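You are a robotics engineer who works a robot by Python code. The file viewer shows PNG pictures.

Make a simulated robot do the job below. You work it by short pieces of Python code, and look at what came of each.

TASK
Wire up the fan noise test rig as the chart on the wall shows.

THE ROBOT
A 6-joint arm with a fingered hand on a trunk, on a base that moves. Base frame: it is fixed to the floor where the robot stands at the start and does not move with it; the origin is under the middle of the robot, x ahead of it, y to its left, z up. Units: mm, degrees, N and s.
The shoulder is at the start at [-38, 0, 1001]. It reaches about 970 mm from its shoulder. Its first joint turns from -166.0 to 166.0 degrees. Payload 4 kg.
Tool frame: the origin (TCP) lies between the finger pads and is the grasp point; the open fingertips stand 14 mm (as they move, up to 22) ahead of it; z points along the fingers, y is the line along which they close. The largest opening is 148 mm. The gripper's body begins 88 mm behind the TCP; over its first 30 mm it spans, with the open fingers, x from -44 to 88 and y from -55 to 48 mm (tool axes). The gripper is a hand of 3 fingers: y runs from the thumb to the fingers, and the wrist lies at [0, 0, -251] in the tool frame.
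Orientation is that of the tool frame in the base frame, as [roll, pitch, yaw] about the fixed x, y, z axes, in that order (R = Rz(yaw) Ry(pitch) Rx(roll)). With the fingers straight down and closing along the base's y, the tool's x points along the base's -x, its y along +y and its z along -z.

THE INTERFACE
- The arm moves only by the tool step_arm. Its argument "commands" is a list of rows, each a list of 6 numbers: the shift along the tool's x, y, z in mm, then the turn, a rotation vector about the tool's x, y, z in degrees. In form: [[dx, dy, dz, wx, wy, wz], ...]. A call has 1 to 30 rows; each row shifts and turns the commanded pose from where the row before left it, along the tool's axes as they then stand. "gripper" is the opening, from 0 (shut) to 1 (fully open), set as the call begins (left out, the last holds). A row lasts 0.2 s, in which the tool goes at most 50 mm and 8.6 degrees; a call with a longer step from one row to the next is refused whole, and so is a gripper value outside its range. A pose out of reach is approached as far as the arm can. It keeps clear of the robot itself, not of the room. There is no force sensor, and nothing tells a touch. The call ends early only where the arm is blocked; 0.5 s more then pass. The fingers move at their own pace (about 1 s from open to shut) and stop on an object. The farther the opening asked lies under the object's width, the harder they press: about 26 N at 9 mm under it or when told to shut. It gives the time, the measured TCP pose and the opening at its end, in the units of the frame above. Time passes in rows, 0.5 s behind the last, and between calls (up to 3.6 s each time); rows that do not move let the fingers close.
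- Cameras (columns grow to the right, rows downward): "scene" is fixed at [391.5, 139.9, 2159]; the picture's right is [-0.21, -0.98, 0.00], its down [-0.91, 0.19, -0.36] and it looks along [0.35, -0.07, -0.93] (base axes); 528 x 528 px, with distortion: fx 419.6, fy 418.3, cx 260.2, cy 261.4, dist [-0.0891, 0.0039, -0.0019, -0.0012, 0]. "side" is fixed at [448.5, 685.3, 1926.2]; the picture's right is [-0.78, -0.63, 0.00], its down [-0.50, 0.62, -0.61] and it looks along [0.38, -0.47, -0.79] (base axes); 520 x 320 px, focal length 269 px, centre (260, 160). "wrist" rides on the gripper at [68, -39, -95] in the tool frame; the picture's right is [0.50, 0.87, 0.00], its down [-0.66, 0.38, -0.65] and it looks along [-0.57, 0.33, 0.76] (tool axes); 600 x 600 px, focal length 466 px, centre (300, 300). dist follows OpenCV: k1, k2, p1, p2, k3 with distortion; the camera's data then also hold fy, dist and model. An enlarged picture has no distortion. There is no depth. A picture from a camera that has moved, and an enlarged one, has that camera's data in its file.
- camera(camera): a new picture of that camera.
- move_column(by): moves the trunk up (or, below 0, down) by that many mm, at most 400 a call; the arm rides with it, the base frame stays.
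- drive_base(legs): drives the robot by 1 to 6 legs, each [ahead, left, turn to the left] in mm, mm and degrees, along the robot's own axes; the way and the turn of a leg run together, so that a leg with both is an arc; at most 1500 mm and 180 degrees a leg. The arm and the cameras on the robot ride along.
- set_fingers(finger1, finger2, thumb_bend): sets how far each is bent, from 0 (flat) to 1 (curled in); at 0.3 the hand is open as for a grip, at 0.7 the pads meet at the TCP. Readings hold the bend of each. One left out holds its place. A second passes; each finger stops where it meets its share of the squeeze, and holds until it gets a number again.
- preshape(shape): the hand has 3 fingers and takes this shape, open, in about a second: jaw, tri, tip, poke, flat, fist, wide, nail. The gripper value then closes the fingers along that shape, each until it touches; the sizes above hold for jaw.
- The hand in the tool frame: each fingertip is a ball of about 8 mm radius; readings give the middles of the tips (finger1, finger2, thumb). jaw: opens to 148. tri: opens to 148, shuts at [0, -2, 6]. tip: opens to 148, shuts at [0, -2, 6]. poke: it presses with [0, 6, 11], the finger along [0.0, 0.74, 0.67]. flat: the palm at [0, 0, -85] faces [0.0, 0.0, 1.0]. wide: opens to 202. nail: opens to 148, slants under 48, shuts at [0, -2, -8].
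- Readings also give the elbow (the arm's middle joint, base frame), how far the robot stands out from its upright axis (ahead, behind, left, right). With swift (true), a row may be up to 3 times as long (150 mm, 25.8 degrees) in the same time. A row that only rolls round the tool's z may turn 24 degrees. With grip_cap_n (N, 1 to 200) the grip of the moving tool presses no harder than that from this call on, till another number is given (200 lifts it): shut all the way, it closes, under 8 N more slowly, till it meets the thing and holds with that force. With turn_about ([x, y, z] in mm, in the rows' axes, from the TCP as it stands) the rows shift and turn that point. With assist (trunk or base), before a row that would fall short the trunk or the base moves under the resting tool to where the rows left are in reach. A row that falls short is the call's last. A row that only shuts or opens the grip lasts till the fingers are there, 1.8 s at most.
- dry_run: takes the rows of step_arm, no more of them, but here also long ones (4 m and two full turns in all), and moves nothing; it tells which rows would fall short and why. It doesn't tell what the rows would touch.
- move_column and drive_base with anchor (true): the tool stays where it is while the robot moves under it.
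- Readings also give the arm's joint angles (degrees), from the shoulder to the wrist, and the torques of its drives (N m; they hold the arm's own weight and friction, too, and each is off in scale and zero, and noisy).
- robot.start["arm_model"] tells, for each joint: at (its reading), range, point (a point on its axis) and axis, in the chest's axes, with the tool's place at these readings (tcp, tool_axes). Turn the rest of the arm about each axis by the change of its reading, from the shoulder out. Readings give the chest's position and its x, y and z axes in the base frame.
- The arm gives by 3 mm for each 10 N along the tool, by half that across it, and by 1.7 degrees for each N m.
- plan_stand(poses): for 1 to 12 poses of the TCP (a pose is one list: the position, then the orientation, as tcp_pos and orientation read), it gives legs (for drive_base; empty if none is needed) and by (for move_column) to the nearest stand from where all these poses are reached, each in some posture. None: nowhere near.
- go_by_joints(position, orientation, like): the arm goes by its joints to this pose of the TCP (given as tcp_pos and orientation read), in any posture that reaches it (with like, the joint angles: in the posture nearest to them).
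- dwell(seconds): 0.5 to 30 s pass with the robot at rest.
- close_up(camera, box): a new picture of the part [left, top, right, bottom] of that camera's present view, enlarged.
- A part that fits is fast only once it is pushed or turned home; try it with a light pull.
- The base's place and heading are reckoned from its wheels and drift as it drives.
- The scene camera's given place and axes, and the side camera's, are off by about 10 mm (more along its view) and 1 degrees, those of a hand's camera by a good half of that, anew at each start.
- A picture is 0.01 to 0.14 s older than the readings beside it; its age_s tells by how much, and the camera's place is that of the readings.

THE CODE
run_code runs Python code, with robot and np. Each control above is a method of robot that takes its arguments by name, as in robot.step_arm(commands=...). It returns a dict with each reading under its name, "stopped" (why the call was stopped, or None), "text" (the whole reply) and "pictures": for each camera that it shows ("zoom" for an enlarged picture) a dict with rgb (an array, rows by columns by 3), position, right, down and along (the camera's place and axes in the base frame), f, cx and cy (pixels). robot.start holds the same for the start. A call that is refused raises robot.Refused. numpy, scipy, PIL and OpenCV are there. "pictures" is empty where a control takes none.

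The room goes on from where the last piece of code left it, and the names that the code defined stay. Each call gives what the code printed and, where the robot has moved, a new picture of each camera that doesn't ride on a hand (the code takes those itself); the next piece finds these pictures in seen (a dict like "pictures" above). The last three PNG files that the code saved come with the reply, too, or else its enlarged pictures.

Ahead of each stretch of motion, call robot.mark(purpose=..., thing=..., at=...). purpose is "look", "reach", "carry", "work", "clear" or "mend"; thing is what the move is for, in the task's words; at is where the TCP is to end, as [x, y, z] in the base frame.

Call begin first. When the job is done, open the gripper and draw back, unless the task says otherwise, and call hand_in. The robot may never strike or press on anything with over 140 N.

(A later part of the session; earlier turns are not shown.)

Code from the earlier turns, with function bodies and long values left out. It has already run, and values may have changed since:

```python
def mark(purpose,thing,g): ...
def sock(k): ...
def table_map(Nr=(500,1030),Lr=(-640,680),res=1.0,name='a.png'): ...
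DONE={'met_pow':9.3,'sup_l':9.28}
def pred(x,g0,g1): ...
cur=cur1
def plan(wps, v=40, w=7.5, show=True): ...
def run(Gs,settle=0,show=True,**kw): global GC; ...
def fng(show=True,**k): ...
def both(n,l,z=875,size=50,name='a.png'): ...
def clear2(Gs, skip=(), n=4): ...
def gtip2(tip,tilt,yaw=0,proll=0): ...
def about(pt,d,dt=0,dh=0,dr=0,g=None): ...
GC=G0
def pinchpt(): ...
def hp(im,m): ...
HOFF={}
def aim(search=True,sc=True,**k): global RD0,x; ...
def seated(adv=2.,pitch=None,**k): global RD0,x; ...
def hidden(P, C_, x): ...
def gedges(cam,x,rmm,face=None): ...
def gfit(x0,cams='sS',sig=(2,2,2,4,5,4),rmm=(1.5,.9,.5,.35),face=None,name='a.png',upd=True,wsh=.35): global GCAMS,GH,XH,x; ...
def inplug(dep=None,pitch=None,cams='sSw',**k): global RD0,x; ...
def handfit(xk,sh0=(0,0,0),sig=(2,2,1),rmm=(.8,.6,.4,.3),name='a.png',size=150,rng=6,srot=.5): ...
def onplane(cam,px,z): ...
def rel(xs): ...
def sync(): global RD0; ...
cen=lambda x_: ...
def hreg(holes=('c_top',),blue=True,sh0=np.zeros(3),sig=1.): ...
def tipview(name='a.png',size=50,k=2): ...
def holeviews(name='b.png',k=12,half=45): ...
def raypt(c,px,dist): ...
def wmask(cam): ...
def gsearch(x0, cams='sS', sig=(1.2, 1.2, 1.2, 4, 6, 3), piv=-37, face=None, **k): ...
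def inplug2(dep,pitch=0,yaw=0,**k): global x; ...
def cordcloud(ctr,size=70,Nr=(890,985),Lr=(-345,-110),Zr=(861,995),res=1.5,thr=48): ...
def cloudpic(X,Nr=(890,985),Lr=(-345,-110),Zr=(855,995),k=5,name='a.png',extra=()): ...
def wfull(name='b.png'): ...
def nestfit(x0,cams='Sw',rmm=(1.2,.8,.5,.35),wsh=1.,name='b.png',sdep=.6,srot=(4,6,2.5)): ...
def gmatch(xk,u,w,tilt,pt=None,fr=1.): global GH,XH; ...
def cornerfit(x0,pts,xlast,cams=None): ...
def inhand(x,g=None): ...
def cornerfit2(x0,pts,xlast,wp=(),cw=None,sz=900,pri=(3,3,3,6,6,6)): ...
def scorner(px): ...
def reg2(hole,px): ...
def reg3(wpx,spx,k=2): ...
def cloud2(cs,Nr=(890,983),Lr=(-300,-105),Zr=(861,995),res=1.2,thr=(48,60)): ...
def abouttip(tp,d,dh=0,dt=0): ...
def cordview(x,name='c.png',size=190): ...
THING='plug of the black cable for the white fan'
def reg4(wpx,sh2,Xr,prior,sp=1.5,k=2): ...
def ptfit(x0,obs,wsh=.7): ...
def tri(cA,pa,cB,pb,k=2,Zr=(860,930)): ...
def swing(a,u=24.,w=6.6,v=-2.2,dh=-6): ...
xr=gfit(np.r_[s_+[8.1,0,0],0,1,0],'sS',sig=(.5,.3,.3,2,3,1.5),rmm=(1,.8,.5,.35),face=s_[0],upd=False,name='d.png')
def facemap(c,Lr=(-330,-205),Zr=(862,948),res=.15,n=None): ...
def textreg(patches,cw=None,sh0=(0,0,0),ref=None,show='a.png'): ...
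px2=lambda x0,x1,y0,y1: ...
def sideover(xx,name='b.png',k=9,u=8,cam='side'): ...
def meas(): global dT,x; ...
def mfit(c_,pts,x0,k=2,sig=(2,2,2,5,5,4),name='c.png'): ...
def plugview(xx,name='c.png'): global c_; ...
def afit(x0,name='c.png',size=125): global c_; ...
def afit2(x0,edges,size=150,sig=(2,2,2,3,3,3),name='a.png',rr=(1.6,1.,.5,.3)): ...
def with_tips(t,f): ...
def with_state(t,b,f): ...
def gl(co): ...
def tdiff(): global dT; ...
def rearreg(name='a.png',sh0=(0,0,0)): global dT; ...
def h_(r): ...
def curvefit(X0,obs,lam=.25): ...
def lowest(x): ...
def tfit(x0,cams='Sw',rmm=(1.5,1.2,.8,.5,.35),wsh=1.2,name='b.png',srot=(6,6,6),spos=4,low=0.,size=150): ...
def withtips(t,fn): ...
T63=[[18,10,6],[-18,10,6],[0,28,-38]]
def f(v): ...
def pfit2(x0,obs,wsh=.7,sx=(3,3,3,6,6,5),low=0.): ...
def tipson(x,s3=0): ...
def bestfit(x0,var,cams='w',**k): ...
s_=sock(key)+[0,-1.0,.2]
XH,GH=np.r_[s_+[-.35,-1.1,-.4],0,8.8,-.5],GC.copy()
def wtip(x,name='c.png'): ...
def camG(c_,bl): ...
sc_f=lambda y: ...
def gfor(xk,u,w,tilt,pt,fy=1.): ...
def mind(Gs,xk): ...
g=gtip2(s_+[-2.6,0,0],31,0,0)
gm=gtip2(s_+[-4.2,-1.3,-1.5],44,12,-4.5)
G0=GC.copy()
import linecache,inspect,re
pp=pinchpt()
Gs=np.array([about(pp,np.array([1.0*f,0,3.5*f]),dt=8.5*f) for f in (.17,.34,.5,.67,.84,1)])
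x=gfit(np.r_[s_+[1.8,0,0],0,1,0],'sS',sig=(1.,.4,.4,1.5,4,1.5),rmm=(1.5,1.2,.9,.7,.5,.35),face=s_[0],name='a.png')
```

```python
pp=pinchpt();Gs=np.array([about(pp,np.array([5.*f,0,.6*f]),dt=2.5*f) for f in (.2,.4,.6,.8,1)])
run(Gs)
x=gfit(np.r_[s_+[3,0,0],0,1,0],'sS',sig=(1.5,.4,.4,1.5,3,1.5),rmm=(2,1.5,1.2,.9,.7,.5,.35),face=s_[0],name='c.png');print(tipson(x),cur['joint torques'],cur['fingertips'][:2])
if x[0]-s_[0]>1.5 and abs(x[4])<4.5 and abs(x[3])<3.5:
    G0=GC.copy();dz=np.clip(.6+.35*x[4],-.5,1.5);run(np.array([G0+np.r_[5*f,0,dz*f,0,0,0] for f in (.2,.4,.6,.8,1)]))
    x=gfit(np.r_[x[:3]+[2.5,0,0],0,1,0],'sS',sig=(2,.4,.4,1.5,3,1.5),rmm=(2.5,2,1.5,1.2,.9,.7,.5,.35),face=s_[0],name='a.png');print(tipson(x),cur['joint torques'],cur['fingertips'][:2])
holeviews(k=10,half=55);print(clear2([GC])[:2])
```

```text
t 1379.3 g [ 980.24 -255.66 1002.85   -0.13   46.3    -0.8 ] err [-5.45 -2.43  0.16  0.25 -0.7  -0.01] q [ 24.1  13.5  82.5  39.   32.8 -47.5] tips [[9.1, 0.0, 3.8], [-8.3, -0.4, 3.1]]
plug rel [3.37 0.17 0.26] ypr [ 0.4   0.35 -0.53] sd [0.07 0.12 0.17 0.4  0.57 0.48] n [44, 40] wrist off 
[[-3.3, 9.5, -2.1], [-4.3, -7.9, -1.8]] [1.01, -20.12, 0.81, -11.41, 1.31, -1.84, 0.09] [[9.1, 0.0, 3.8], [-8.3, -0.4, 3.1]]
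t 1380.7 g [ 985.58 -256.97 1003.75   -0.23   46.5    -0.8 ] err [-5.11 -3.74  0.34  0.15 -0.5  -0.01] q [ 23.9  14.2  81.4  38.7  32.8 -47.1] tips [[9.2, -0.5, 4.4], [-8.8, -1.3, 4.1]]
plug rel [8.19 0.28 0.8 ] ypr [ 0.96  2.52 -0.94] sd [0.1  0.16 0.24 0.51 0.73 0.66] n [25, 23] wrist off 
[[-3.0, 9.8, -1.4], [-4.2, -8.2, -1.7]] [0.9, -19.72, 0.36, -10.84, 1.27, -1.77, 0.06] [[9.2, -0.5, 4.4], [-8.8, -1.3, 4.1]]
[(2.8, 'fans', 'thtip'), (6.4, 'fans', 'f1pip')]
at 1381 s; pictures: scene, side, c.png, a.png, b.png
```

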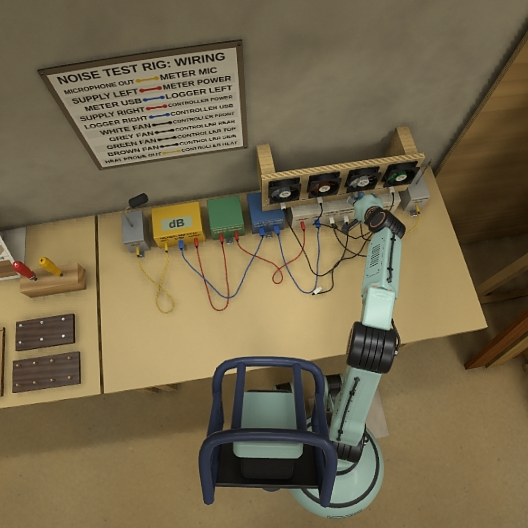

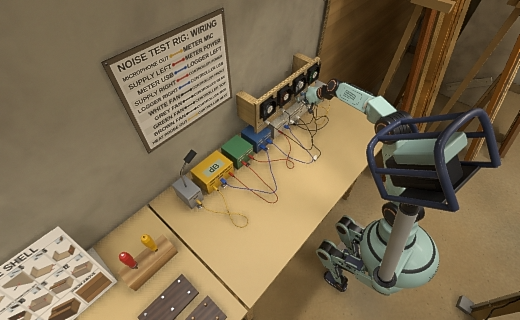

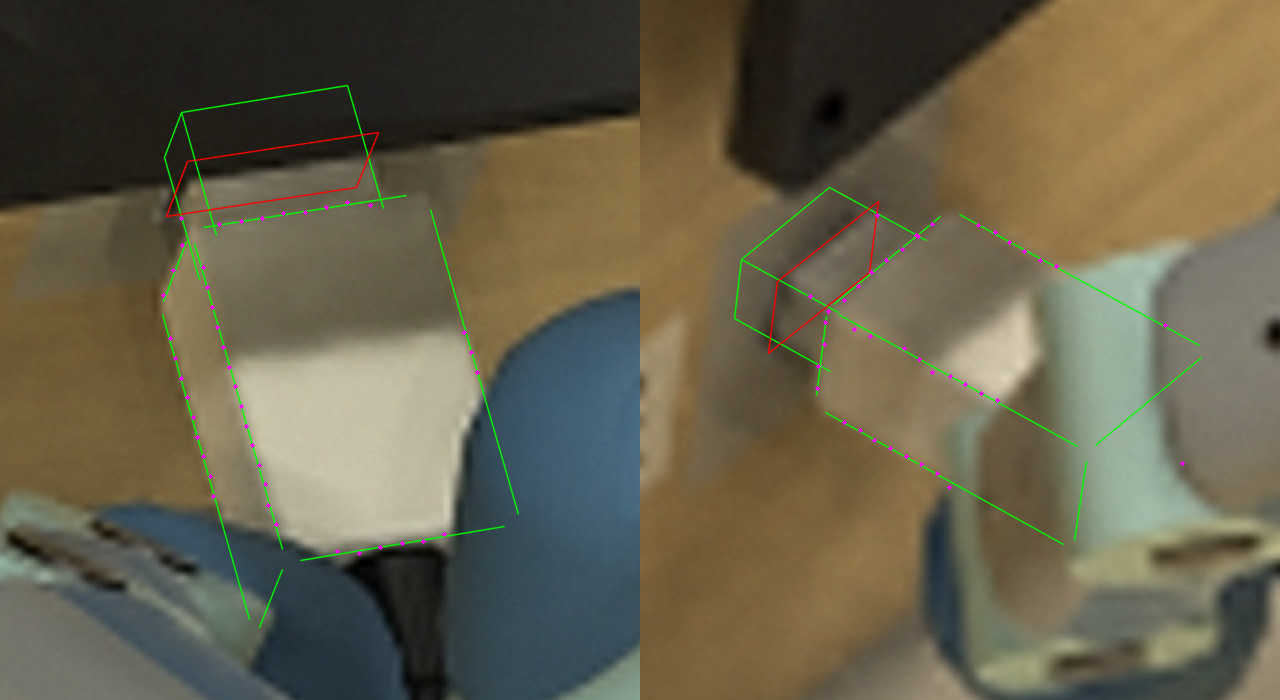

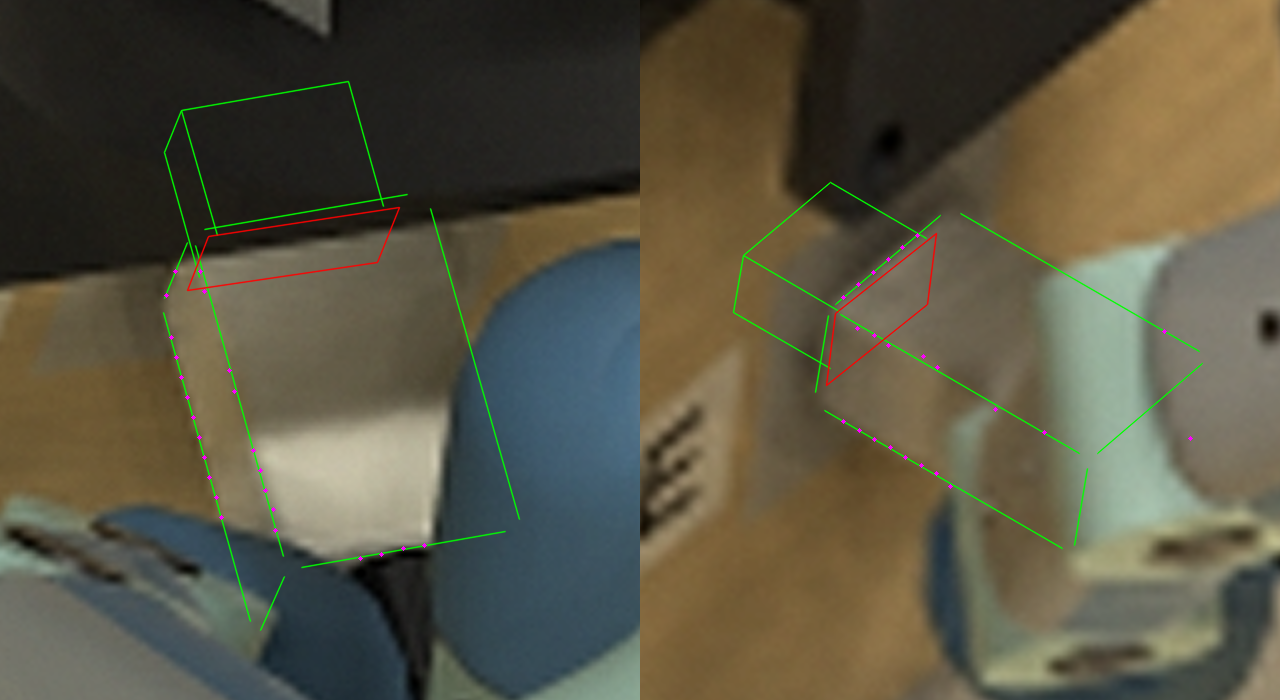

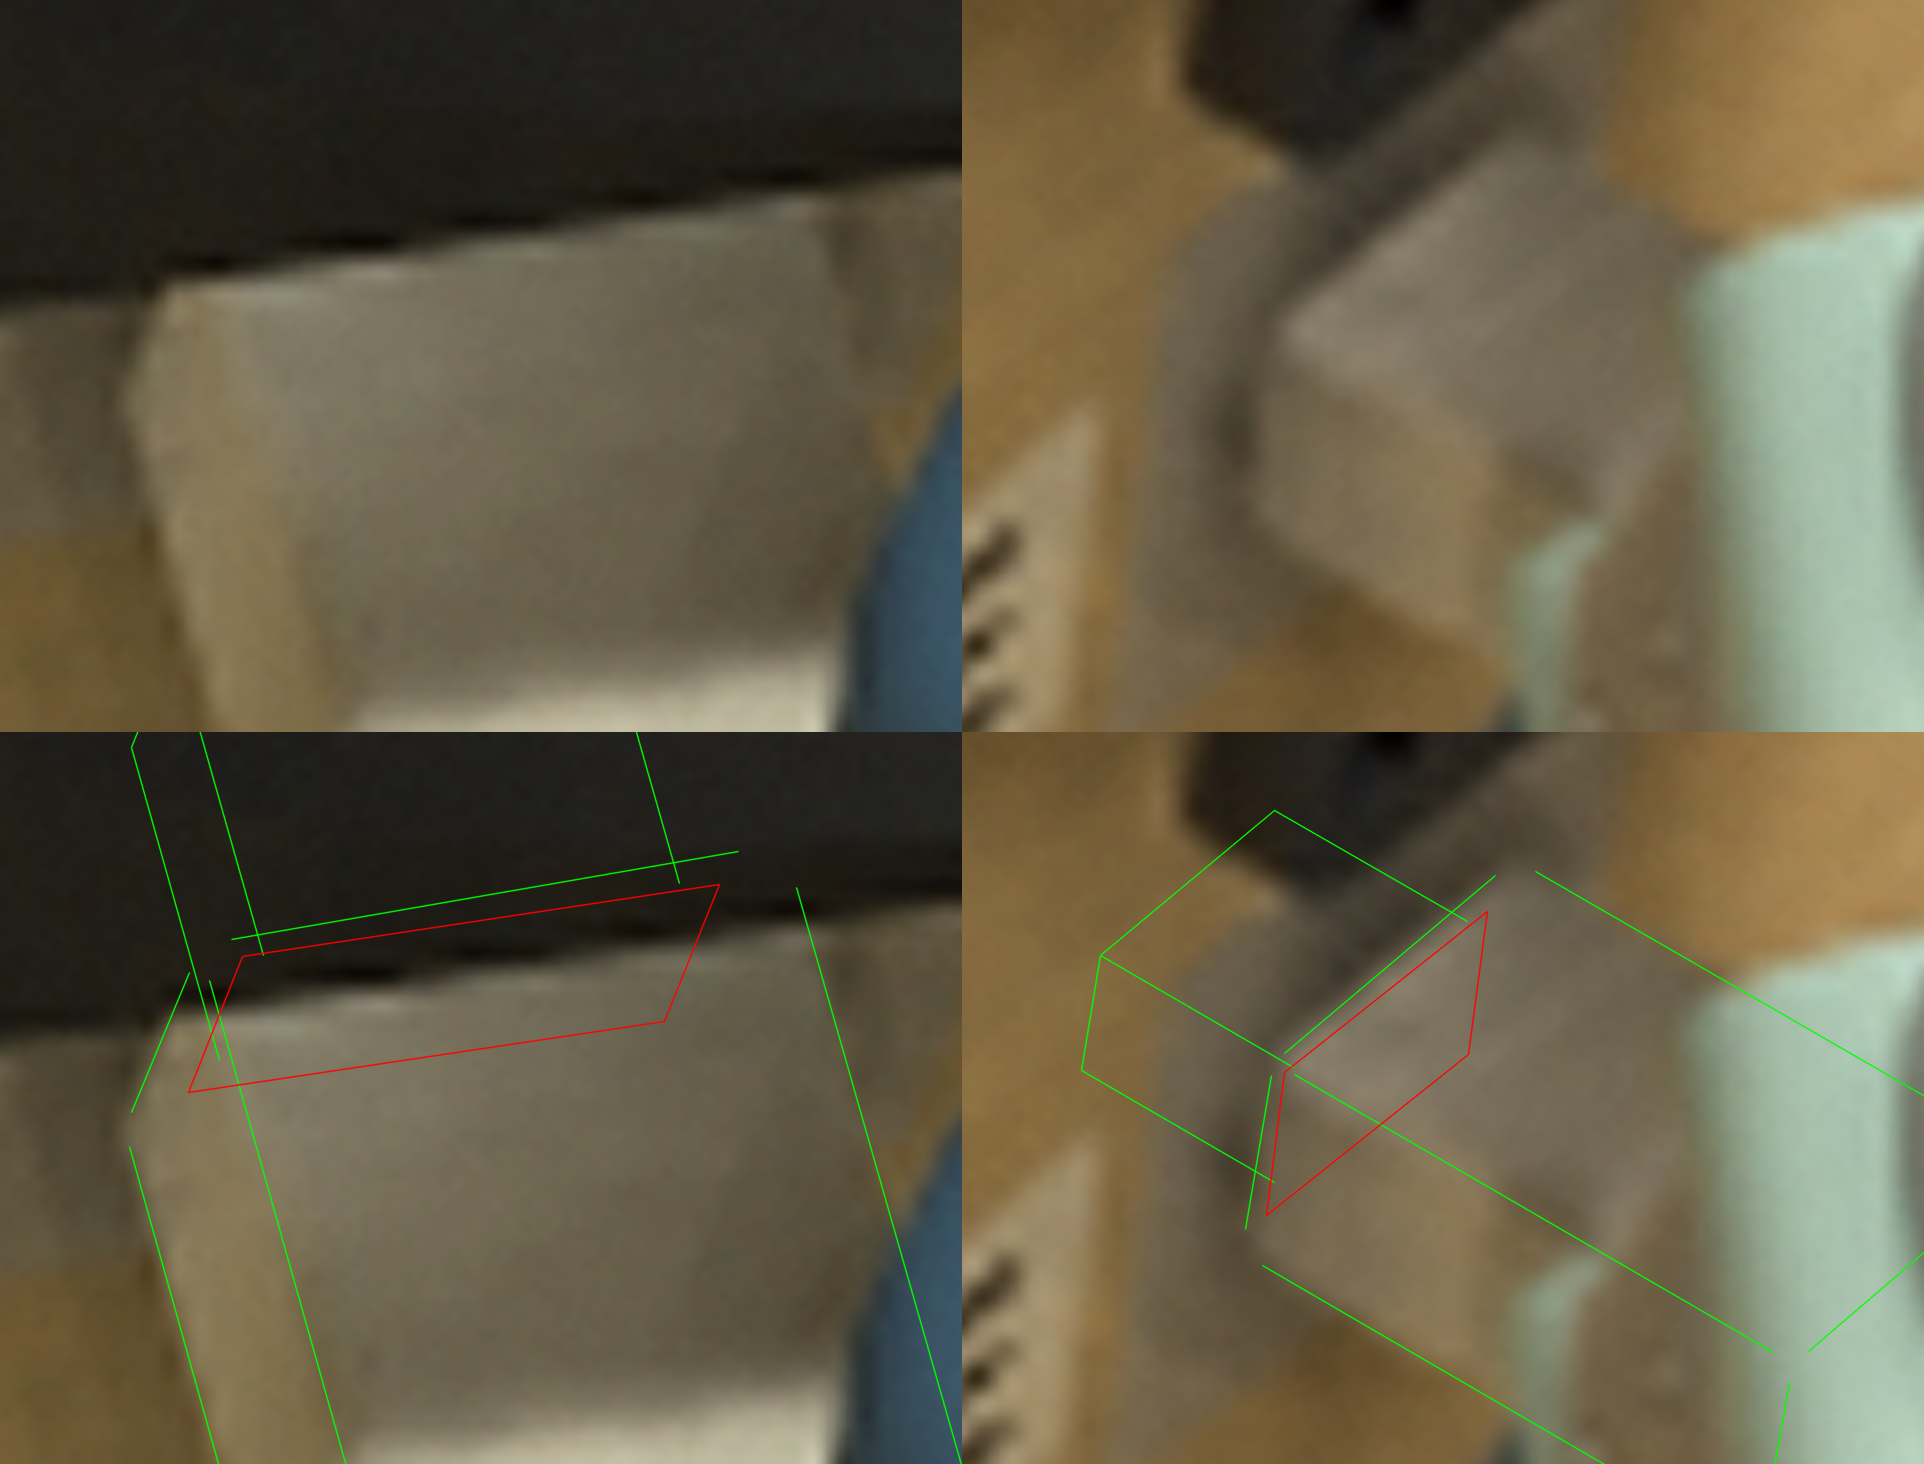

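```python
G0=GC.copy();run(np.array([G0+np.r_[3.5*f,0,.5*f,0,0,0] for f in (.33,.67,1)]))
d0=x[0]-s_[0]
x=gfit(np.r_[s_+[8.3,0,0],0,1,0],'sS',sig=(1,.4,.4,1.5,3,1.5),rmm=(1.2,.9,.7,.5,.35),face=s_[0],name='a.png');print(tipson(x),cur['joint torques'],cur['fingertips'][:2])
if abs(x[0]-s_[0]-8.4)<.6:
    G0=GC.copy();mark('clear',THING,G0+[-80,2,22,0,0,0])
    run(np.array([G0+np.r_[-11.*f,0,-3.2*f,0,0,0] for f in (.3,.6,.85,1)]));print(cur['joint torques'],cur['fingertips'][:2])
    fng(a=.63,b=.63)
    G0=GC.copy();Gs,ok=plan([G0+[-22,0,12,0,0,0],G0+[-70,2,26,0,0,0]],v=14);print(ok,withtips(T63,lambda:clear2(Gs)[:2]));run(Gs)
    x=gfit(np.r_[s_+[8.3,0,0],0,0,0],'sS',sig=(1,.4,.4,1.5,3,1.5),rmm=(1.2,.9,.7,.5,.35),face=s_[0],name='a.png',upd=False);DONE['f_white']=x.copy()
    print(DONE.keys())
    both(880,-230,880,330,'b.png')
```

```text
t 1381.5 g [ 986.69 -255.31 1005.65   -0.23   46.5    -0.8 ] err [-7.5  -2.08  1.74  0.15 -0.5  -0.01] q [ 23.8  14.5  80.8  38.3  33.  -46.5] tips [[9.1, -3.0, 4.0], [-8.4, -2.9, 3.9]]
plug rel [8.4  0.14 0.75] ypr [ 0.66  2.77 -0.15] sd [0.11 0.16 0.23 0.49 0.73 0.7 ] n [24, 22] wrist off 
[[-1.8, 9.6, -2.4], [-2.1, -7.9, -2.1]] [0.43, -19.01, 0.52, -11.55, 1.31, -2.09, 0.15] [[9.1, -3.0, 4.0], [-8.4, -2.9, 3.9]]
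t 1382.8 g [ 980.67 -256.11 1000.94   -0.23   46.8    -0.9 ] err [-2.52 -2.88  0.23  0.15 -0.2  -0.11] q [ 24.1  13.5  83.1  40.1  32.1 -48.7] tips [[8.0, 2.9, 5.6], [-7.7, 2.9, 5.8]]
[3.38, -20.03, 0.62, -8.46, 0.43, -0.69, 0.07] [[8.0, 2.9, 5.6], [-7.7, 2.9, 5.8]]
t 1383.9 bend [0.63, 0.63, 1.0] [[18.9, 10.4, 5.7], [-17.7, 9.8, 5.0], [-0.3, 27.0, -41.6]] w 39.1
8 rows 1 0 every row is in reach []
True [(13.0, 'fans', 'f1dippip'), (13.1, 'fans', 'f2dippip')]
t 1385.8 g [ 909.59 -253.23 1028.74   -0.13   46.9    -0.8 ] err [-3.6  -2.    2.03  0.25 -0.1  -0.01] q [ 28.2   2.7  95.1  45.8  33.8 -55.9] tips [[18.9, 10.4, 5.7], [-17.6, 9.8, 5.9]]
plug rel [8.08 0.21 0.39] ypr [ 0.08 -0.27 -0.37] sd [0.06 0.09 0.15 0.26 0.41 0.4 ] n [61, 68] wrist off 
dict_keys(['met_pow', 'sup_l', 'log_r', 'heat_out', 'c_pow', 'c_heat', 'sup_r', 'c_usb', 'mic_out', 'met_mic', 'met_usb', 'log_l', 'c_side', 'f_brown', 'f_green', 'c_rear', 'f_grey', 'c_front', 'f_white'])
at 1386 s; pictures: scene, side, a.png, b.png
```

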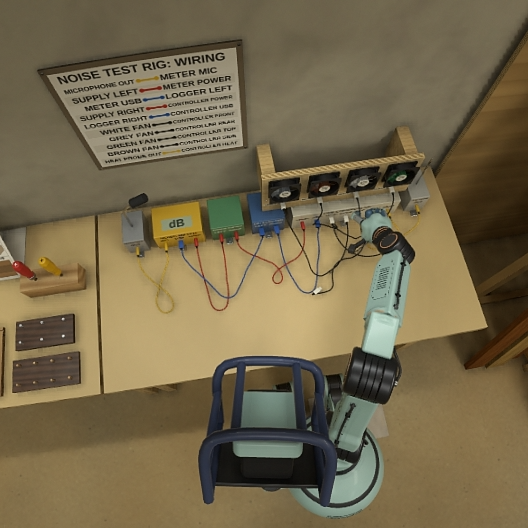

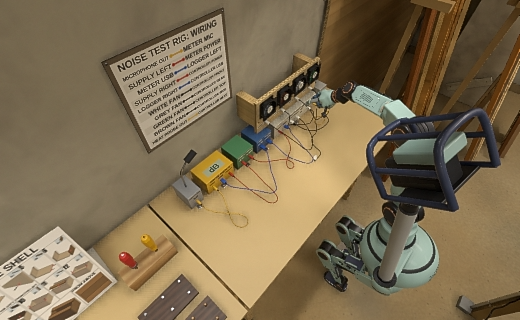

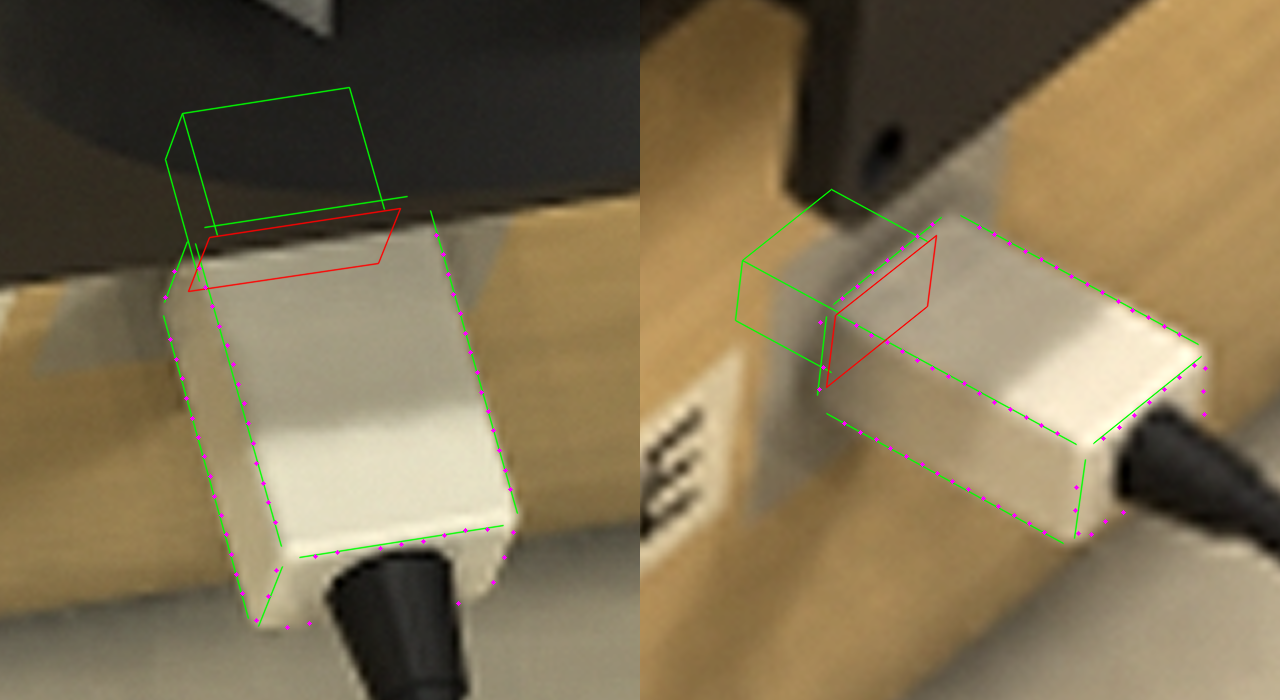

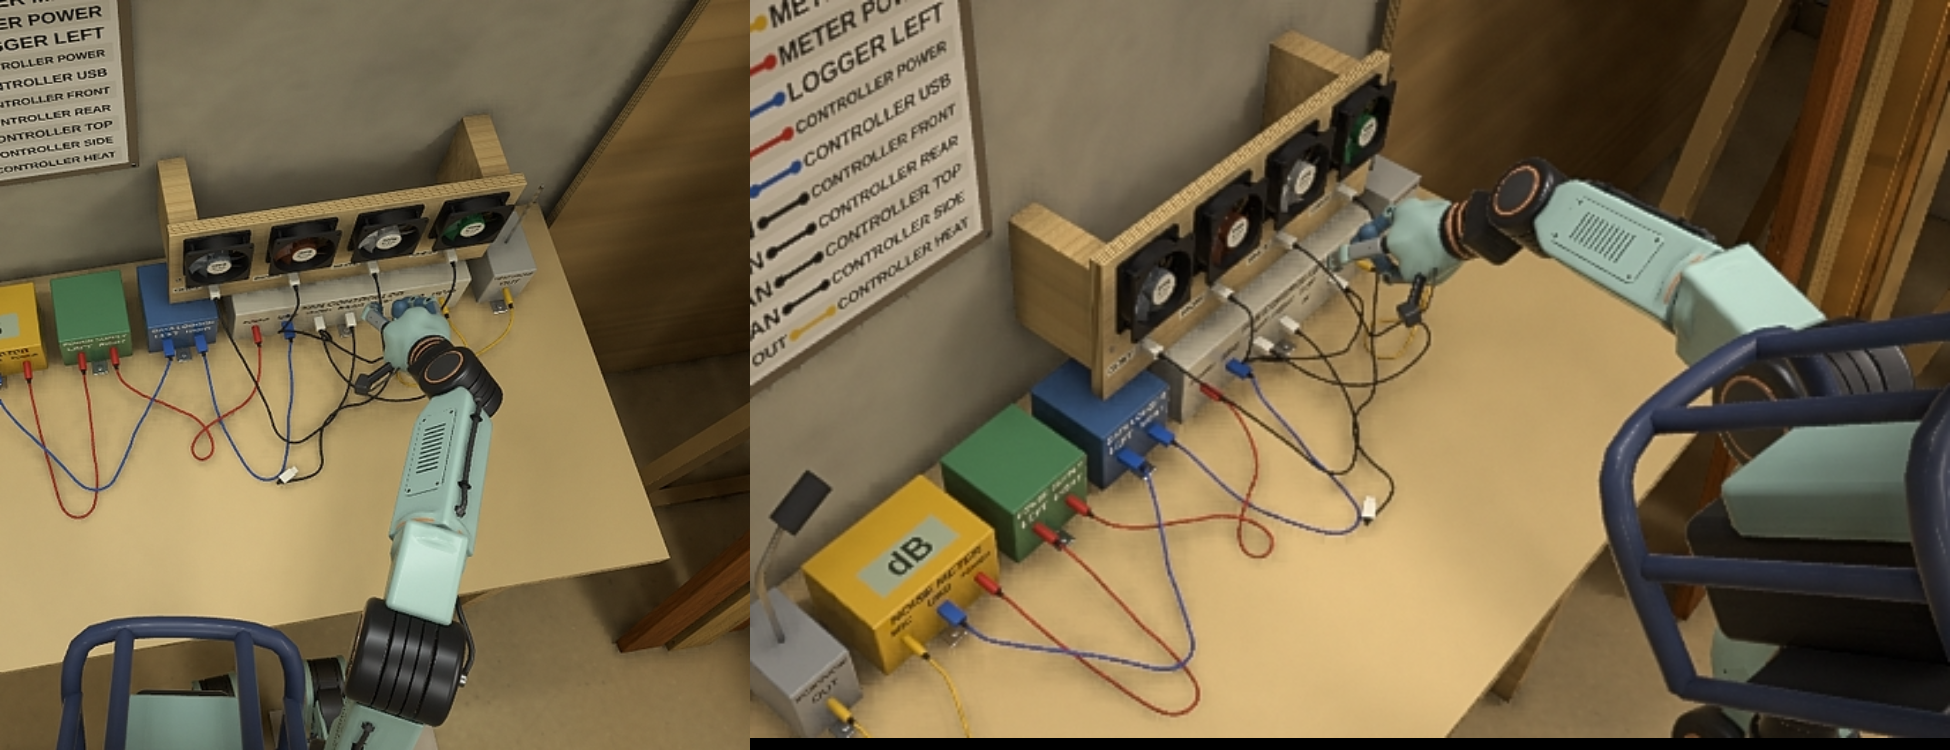

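```python
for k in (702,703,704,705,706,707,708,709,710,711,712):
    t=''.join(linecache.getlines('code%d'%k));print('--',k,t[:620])
XS={}
for key,x0,nm in (('c_rear',[6.5,0,0,-3,0,0],'a.png'),('c_side',[6,0,0,5,0,0],'b.png')):
    s_=sock(key);XS[key]=gfit(np.r_[s_,0,0,0]+x0,'sS' if key=='c_rear' else 'Sw',sig=(1.5,.6,.6,4,4,3),rmm=(2,1.5,1.2,.9,.7,.5,.35),face=s_[0],name=nm,upd=False)
print(xr,DONE['c_rear'],DONE['c_side'],HOFF)
wfull('c.png')
```

```text
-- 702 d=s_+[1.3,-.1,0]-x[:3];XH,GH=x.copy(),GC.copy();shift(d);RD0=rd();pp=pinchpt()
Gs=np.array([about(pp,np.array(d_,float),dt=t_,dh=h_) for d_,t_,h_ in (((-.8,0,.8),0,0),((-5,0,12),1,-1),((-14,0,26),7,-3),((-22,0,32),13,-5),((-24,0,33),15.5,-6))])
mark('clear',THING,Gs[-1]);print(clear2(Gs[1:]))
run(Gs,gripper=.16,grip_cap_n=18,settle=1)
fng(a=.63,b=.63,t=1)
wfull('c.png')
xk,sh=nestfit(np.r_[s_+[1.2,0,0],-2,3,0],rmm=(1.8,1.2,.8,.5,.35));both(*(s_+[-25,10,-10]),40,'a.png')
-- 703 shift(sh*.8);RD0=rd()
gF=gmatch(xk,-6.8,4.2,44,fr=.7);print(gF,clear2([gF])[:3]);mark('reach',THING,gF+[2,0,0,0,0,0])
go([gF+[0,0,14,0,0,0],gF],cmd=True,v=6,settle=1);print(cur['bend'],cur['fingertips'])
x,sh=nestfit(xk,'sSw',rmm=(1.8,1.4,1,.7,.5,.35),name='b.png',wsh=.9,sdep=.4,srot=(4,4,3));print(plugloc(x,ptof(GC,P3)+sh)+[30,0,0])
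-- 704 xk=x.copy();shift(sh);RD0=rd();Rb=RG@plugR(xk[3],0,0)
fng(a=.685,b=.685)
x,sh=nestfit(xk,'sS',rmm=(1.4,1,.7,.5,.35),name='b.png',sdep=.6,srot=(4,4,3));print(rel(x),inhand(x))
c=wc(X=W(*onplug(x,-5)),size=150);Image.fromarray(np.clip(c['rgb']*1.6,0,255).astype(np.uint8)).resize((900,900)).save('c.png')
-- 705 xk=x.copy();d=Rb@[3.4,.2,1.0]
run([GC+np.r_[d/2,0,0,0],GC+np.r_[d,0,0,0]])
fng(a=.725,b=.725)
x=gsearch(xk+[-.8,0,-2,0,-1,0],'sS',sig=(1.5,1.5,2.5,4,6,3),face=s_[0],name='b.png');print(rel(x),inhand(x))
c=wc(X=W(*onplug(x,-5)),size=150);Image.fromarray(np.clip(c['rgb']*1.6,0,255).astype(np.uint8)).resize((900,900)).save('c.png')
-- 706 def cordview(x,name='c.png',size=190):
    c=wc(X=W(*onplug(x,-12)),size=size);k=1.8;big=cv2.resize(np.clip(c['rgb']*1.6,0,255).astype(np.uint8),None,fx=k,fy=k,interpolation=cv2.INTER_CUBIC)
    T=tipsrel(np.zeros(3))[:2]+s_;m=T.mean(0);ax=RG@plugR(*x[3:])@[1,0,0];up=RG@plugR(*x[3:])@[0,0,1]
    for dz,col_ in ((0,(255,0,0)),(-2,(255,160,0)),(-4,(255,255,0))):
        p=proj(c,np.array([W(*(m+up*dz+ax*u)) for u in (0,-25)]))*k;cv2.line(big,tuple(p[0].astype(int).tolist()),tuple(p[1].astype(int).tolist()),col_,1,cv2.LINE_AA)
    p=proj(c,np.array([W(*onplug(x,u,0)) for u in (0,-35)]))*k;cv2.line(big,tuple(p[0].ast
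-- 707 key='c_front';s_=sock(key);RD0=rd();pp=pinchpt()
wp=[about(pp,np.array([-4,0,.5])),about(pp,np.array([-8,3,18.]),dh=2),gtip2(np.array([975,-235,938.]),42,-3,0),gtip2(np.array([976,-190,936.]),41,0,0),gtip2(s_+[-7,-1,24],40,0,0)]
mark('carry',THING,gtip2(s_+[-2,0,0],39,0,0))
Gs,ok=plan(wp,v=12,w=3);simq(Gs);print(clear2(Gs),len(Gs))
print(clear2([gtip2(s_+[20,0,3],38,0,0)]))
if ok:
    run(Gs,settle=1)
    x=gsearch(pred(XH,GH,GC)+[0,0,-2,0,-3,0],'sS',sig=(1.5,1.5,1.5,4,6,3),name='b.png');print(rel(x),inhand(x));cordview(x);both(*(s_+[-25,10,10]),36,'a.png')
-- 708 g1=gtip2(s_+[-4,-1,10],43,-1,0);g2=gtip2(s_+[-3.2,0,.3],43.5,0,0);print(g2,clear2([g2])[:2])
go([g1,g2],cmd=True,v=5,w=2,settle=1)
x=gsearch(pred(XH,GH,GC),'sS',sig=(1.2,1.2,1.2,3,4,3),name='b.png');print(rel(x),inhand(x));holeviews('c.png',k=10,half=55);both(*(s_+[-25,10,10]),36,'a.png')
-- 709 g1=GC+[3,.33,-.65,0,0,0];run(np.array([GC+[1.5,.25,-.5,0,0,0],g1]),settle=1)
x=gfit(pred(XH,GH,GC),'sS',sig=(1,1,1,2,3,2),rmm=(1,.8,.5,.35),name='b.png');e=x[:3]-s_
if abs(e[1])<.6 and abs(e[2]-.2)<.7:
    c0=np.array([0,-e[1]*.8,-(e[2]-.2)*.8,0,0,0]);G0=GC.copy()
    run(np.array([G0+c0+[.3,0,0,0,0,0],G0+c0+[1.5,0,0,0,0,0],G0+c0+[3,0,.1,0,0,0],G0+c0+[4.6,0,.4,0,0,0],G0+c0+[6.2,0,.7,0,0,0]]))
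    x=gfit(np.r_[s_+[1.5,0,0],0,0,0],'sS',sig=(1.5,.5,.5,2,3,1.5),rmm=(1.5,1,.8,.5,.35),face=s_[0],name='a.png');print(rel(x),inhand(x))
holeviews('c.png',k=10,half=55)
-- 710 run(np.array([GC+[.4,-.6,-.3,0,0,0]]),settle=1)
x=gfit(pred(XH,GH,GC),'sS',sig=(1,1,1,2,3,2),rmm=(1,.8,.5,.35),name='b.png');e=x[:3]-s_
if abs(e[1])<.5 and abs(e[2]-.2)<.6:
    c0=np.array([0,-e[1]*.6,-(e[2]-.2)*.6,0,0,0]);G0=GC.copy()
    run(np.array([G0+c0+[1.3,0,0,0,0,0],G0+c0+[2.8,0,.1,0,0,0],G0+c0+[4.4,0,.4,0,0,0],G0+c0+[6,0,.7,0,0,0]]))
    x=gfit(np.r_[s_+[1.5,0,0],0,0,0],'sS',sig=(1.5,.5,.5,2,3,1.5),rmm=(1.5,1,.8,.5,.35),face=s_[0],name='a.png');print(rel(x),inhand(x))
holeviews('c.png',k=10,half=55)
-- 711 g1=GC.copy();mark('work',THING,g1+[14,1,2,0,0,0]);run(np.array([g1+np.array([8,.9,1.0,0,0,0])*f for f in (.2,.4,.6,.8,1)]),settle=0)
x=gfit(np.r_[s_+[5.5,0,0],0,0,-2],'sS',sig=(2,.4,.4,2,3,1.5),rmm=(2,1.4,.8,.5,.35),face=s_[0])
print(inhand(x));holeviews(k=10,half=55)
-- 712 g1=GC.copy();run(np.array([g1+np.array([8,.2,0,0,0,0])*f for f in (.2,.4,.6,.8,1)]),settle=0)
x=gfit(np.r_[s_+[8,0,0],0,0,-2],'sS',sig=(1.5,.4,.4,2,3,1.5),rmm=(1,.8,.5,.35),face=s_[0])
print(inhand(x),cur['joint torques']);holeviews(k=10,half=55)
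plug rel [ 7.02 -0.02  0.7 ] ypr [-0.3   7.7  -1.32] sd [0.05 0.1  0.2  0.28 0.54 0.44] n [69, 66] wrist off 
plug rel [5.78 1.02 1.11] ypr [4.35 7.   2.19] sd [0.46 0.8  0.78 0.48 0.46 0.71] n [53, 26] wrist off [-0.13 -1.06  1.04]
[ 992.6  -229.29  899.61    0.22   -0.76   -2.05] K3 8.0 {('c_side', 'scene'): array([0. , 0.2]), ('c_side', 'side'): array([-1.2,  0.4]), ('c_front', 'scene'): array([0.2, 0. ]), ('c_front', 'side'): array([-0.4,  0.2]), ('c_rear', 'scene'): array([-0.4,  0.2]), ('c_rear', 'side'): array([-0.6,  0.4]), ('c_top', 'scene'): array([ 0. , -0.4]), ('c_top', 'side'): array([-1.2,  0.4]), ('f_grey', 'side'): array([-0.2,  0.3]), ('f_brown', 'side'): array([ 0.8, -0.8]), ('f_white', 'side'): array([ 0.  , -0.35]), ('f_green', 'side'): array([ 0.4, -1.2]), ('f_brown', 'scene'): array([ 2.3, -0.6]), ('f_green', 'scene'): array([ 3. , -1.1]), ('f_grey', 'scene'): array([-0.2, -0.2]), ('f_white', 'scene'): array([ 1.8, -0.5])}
at 1386 s; pictures: a.png, b.png, c.png
```

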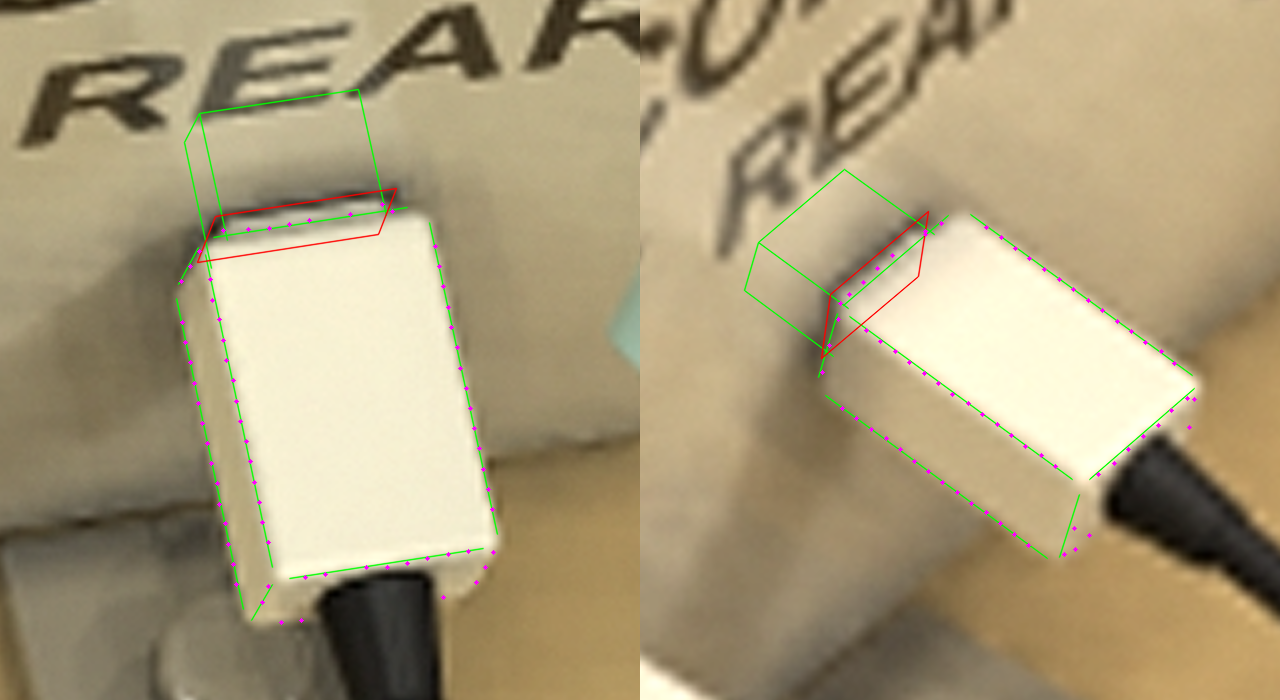

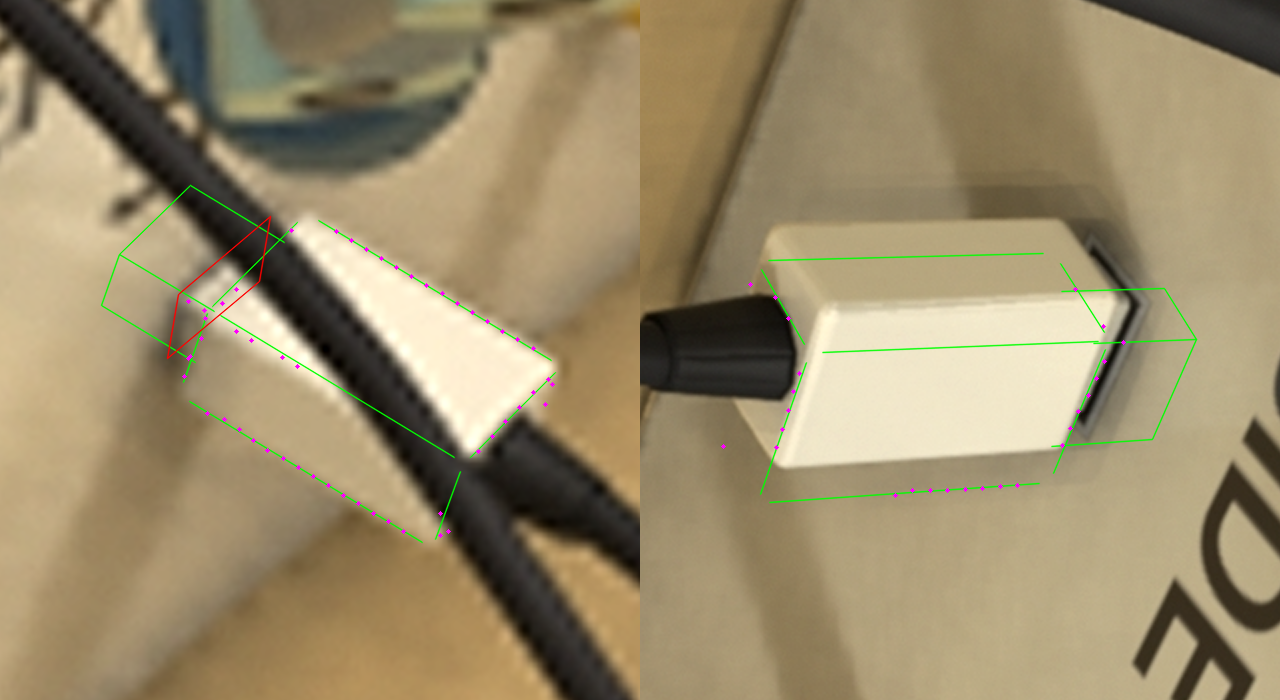

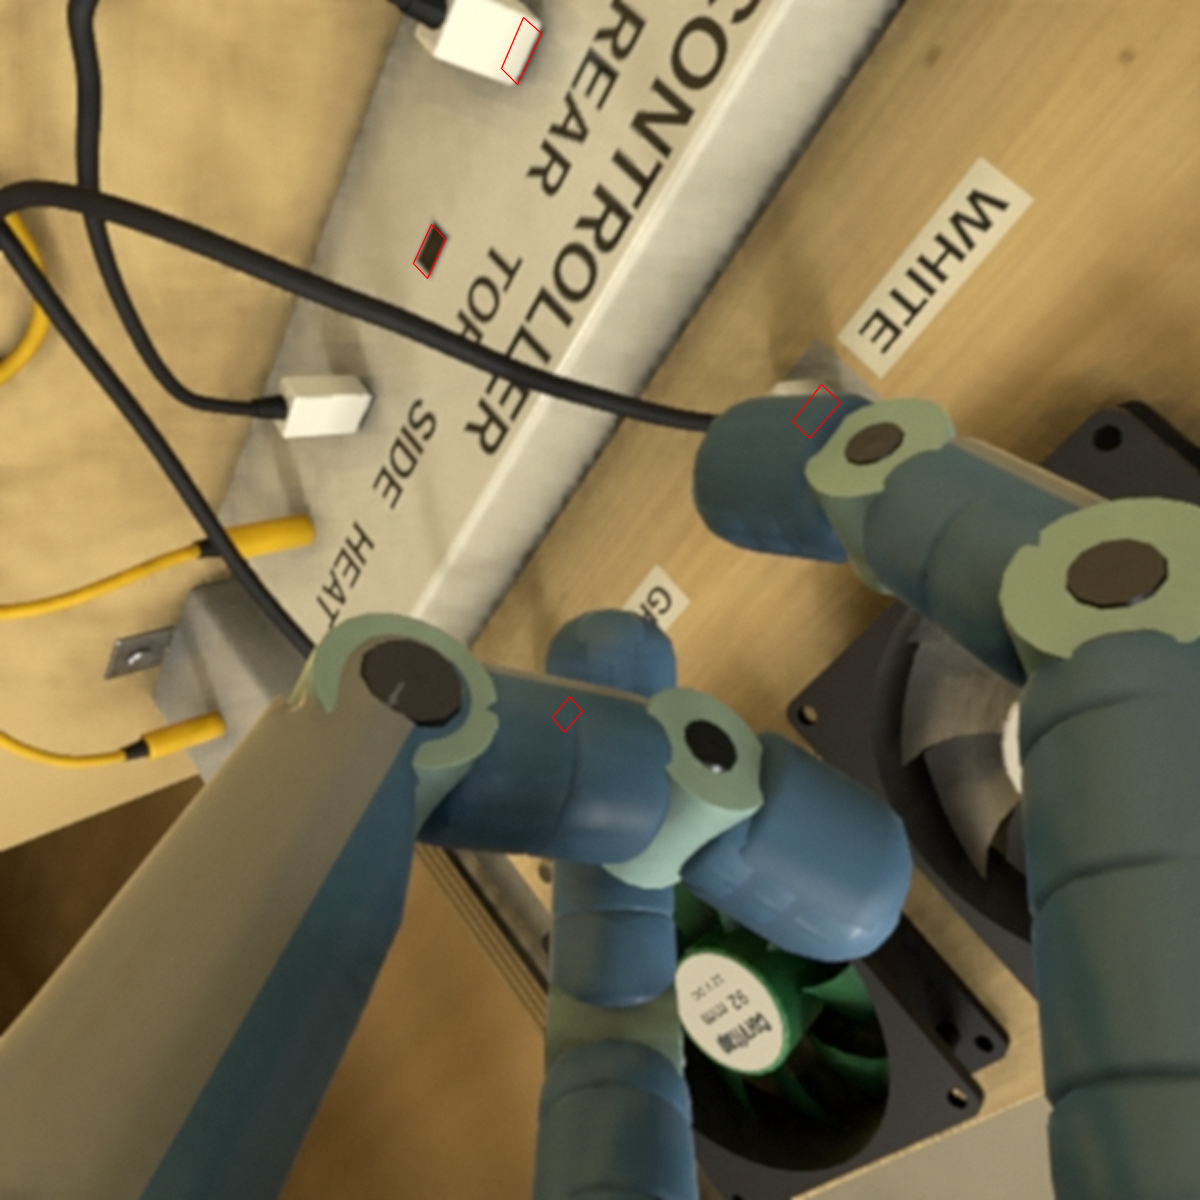

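```python
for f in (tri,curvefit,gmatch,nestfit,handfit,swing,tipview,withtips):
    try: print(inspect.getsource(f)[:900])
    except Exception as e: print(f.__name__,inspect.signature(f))
key='c_side';s_=sock(key);THING="brown fan's plug in controller side";xk=np.r_[s_+[6,0,.6],4.5,7,1]
gF=gmatch(xk,-4,3.4,44);print(gF);mark('mend',THING,gF)
Gs,ok=plan([np.r_[GC[:3]+[3,-45,-6],gF[3:]],gF+[-22,0,72,0,0,0]],v=16);print(ok,withtips(T63,lambda:clear2(Gs)[:2]));run(Gs,settle=1)
wfull('c.png');both(920,-290,920,110,'b.png');table_map((700,1000),(-400,-40),.3,'a.png')
```

```text
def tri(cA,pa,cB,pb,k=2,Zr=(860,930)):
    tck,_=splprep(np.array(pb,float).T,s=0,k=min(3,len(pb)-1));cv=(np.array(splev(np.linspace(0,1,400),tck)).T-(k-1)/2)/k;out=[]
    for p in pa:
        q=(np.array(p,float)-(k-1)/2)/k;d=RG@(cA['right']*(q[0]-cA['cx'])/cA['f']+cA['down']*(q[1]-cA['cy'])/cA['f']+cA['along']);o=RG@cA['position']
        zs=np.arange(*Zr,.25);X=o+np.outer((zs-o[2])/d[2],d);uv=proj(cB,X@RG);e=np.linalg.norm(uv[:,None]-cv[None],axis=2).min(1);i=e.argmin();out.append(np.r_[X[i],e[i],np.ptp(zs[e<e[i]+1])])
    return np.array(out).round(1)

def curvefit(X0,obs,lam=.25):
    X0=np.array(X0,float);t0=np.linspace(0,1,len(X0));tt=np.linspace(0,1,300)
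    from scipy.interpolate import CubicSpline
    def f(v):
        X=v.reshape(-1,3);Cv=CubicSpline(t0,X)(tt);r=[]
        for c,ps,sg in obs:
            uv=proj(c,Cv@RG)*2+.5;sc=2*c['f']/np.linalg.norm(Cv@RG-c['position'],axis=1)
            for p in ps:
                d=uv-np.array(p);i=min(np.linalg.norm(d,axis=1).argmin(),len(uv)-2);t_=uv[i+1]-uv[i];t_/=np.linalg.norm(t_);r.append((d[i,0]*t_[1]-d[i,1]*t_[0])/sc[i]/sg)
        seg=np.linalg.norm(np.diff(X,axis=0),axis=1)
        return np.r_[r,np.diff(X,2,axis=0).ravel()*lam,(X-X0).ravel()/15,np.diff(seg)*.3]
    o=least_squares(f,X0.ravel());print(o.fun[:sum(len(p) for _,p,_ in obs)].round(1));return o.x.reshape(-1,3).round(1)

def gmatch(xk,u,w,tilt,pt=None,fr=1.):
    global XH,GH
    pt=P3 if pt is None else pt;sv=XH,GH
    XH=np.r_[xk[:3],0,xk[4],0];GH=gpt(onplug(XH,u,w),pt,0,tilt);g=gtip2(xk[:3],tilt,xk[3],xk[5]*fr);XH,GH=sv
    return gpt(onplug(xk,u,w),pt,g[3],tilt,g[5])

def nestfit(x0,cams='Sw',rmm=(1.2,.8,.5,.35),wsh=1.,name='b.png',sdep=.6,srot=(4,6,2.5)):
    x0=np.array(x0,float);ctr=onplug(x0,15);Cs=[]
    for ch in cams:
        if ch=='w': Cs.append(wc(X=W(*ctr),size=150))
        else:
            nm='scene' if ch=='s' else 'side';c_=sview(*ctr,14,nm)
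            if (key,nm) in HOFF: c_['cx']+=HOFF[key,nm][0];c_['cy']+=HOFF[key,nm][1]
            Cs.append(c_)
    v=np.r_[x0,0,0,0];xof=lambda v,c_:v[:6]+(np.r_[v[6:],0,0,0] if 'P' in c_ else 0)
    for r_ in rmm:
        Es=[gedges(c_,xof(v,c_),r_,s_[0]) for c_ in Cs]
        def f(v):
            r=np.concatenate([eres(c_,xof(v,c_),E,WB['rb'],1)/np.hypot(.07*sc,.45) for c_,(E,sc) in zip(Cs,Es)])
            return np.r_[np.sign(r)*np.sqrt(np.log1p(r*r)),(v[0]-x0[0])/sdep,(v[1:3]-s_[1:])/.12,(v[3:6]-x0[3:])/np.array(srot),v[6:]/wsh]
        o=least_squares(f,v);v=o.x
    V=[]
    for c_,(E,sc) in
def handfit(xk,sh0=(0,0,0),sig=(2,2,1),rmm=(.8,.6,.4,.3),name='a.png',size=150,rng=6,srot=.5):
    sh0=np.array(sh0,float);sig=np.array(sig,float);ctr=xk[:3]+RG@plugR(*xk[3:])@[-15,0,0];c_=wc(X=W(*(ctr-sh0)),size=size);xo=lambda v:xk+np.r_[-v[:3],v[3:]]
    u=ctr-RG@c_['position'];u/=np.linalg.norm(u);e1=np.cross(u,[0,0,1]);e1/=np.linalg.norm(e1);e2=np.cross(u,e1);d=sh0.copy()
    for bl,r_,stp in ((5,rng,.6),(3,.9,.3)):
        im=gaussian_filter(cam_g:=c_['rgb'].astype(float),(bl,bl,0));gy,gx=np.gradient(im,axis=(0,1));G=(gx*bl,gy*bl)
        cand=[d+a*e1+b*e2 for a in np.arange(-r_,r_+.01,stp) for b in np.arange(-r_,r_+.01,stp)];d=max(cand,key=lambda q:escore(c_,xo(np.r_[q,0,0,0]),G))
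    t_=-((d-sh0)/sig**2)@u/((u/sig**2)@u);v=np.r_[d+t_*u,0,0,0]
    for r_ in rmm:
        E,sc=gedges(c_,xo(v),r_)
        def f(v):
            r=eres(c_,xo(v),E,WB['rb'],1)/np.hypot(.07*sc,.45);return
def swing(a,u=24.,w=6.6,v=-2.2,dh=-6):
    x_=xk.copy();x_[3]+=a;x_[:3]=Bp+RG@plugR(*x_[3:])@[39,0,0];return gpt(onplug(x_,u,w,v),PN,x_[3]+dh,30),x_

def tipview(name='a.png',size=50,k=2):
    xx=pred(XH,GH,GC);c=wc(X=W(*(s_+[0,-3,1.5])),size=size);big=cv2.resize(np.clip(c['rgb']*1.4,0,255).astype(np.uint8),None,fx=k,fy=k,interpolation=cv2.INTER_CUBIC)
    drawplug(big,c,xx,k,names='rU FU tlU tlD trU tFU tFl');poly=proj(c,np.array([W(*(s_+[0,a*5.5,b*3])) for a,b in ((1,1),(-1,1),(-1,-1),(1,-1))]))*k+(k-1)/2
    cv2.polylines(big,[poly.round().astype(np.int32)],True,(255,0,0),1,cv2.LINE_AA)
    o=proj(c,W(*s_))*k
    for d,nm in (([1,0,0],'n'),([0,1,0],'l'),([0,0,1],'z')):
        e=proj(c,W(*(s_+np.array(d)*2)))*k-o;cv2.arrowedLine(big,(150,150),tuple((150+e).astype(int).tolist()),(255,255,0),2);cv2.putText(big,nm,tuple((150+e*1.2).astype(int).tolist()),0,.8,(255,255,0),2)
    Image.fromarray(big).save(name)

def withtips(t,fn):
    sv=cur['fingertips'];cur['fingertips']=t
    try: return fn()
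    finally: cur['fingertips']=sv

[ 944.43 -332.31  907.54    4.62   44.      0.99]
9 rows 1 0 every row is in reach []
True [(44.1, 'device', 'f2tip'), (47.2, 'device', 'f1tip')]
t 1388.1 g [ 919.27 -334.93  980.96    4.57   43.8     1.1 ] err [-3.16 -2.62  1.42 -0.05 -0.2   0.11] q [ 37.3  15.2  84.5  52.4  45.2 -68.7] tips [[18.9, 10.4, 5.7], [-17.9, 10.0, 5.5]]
at 1388 s; pictures: scene, side, c.png, b.png, a.png
```

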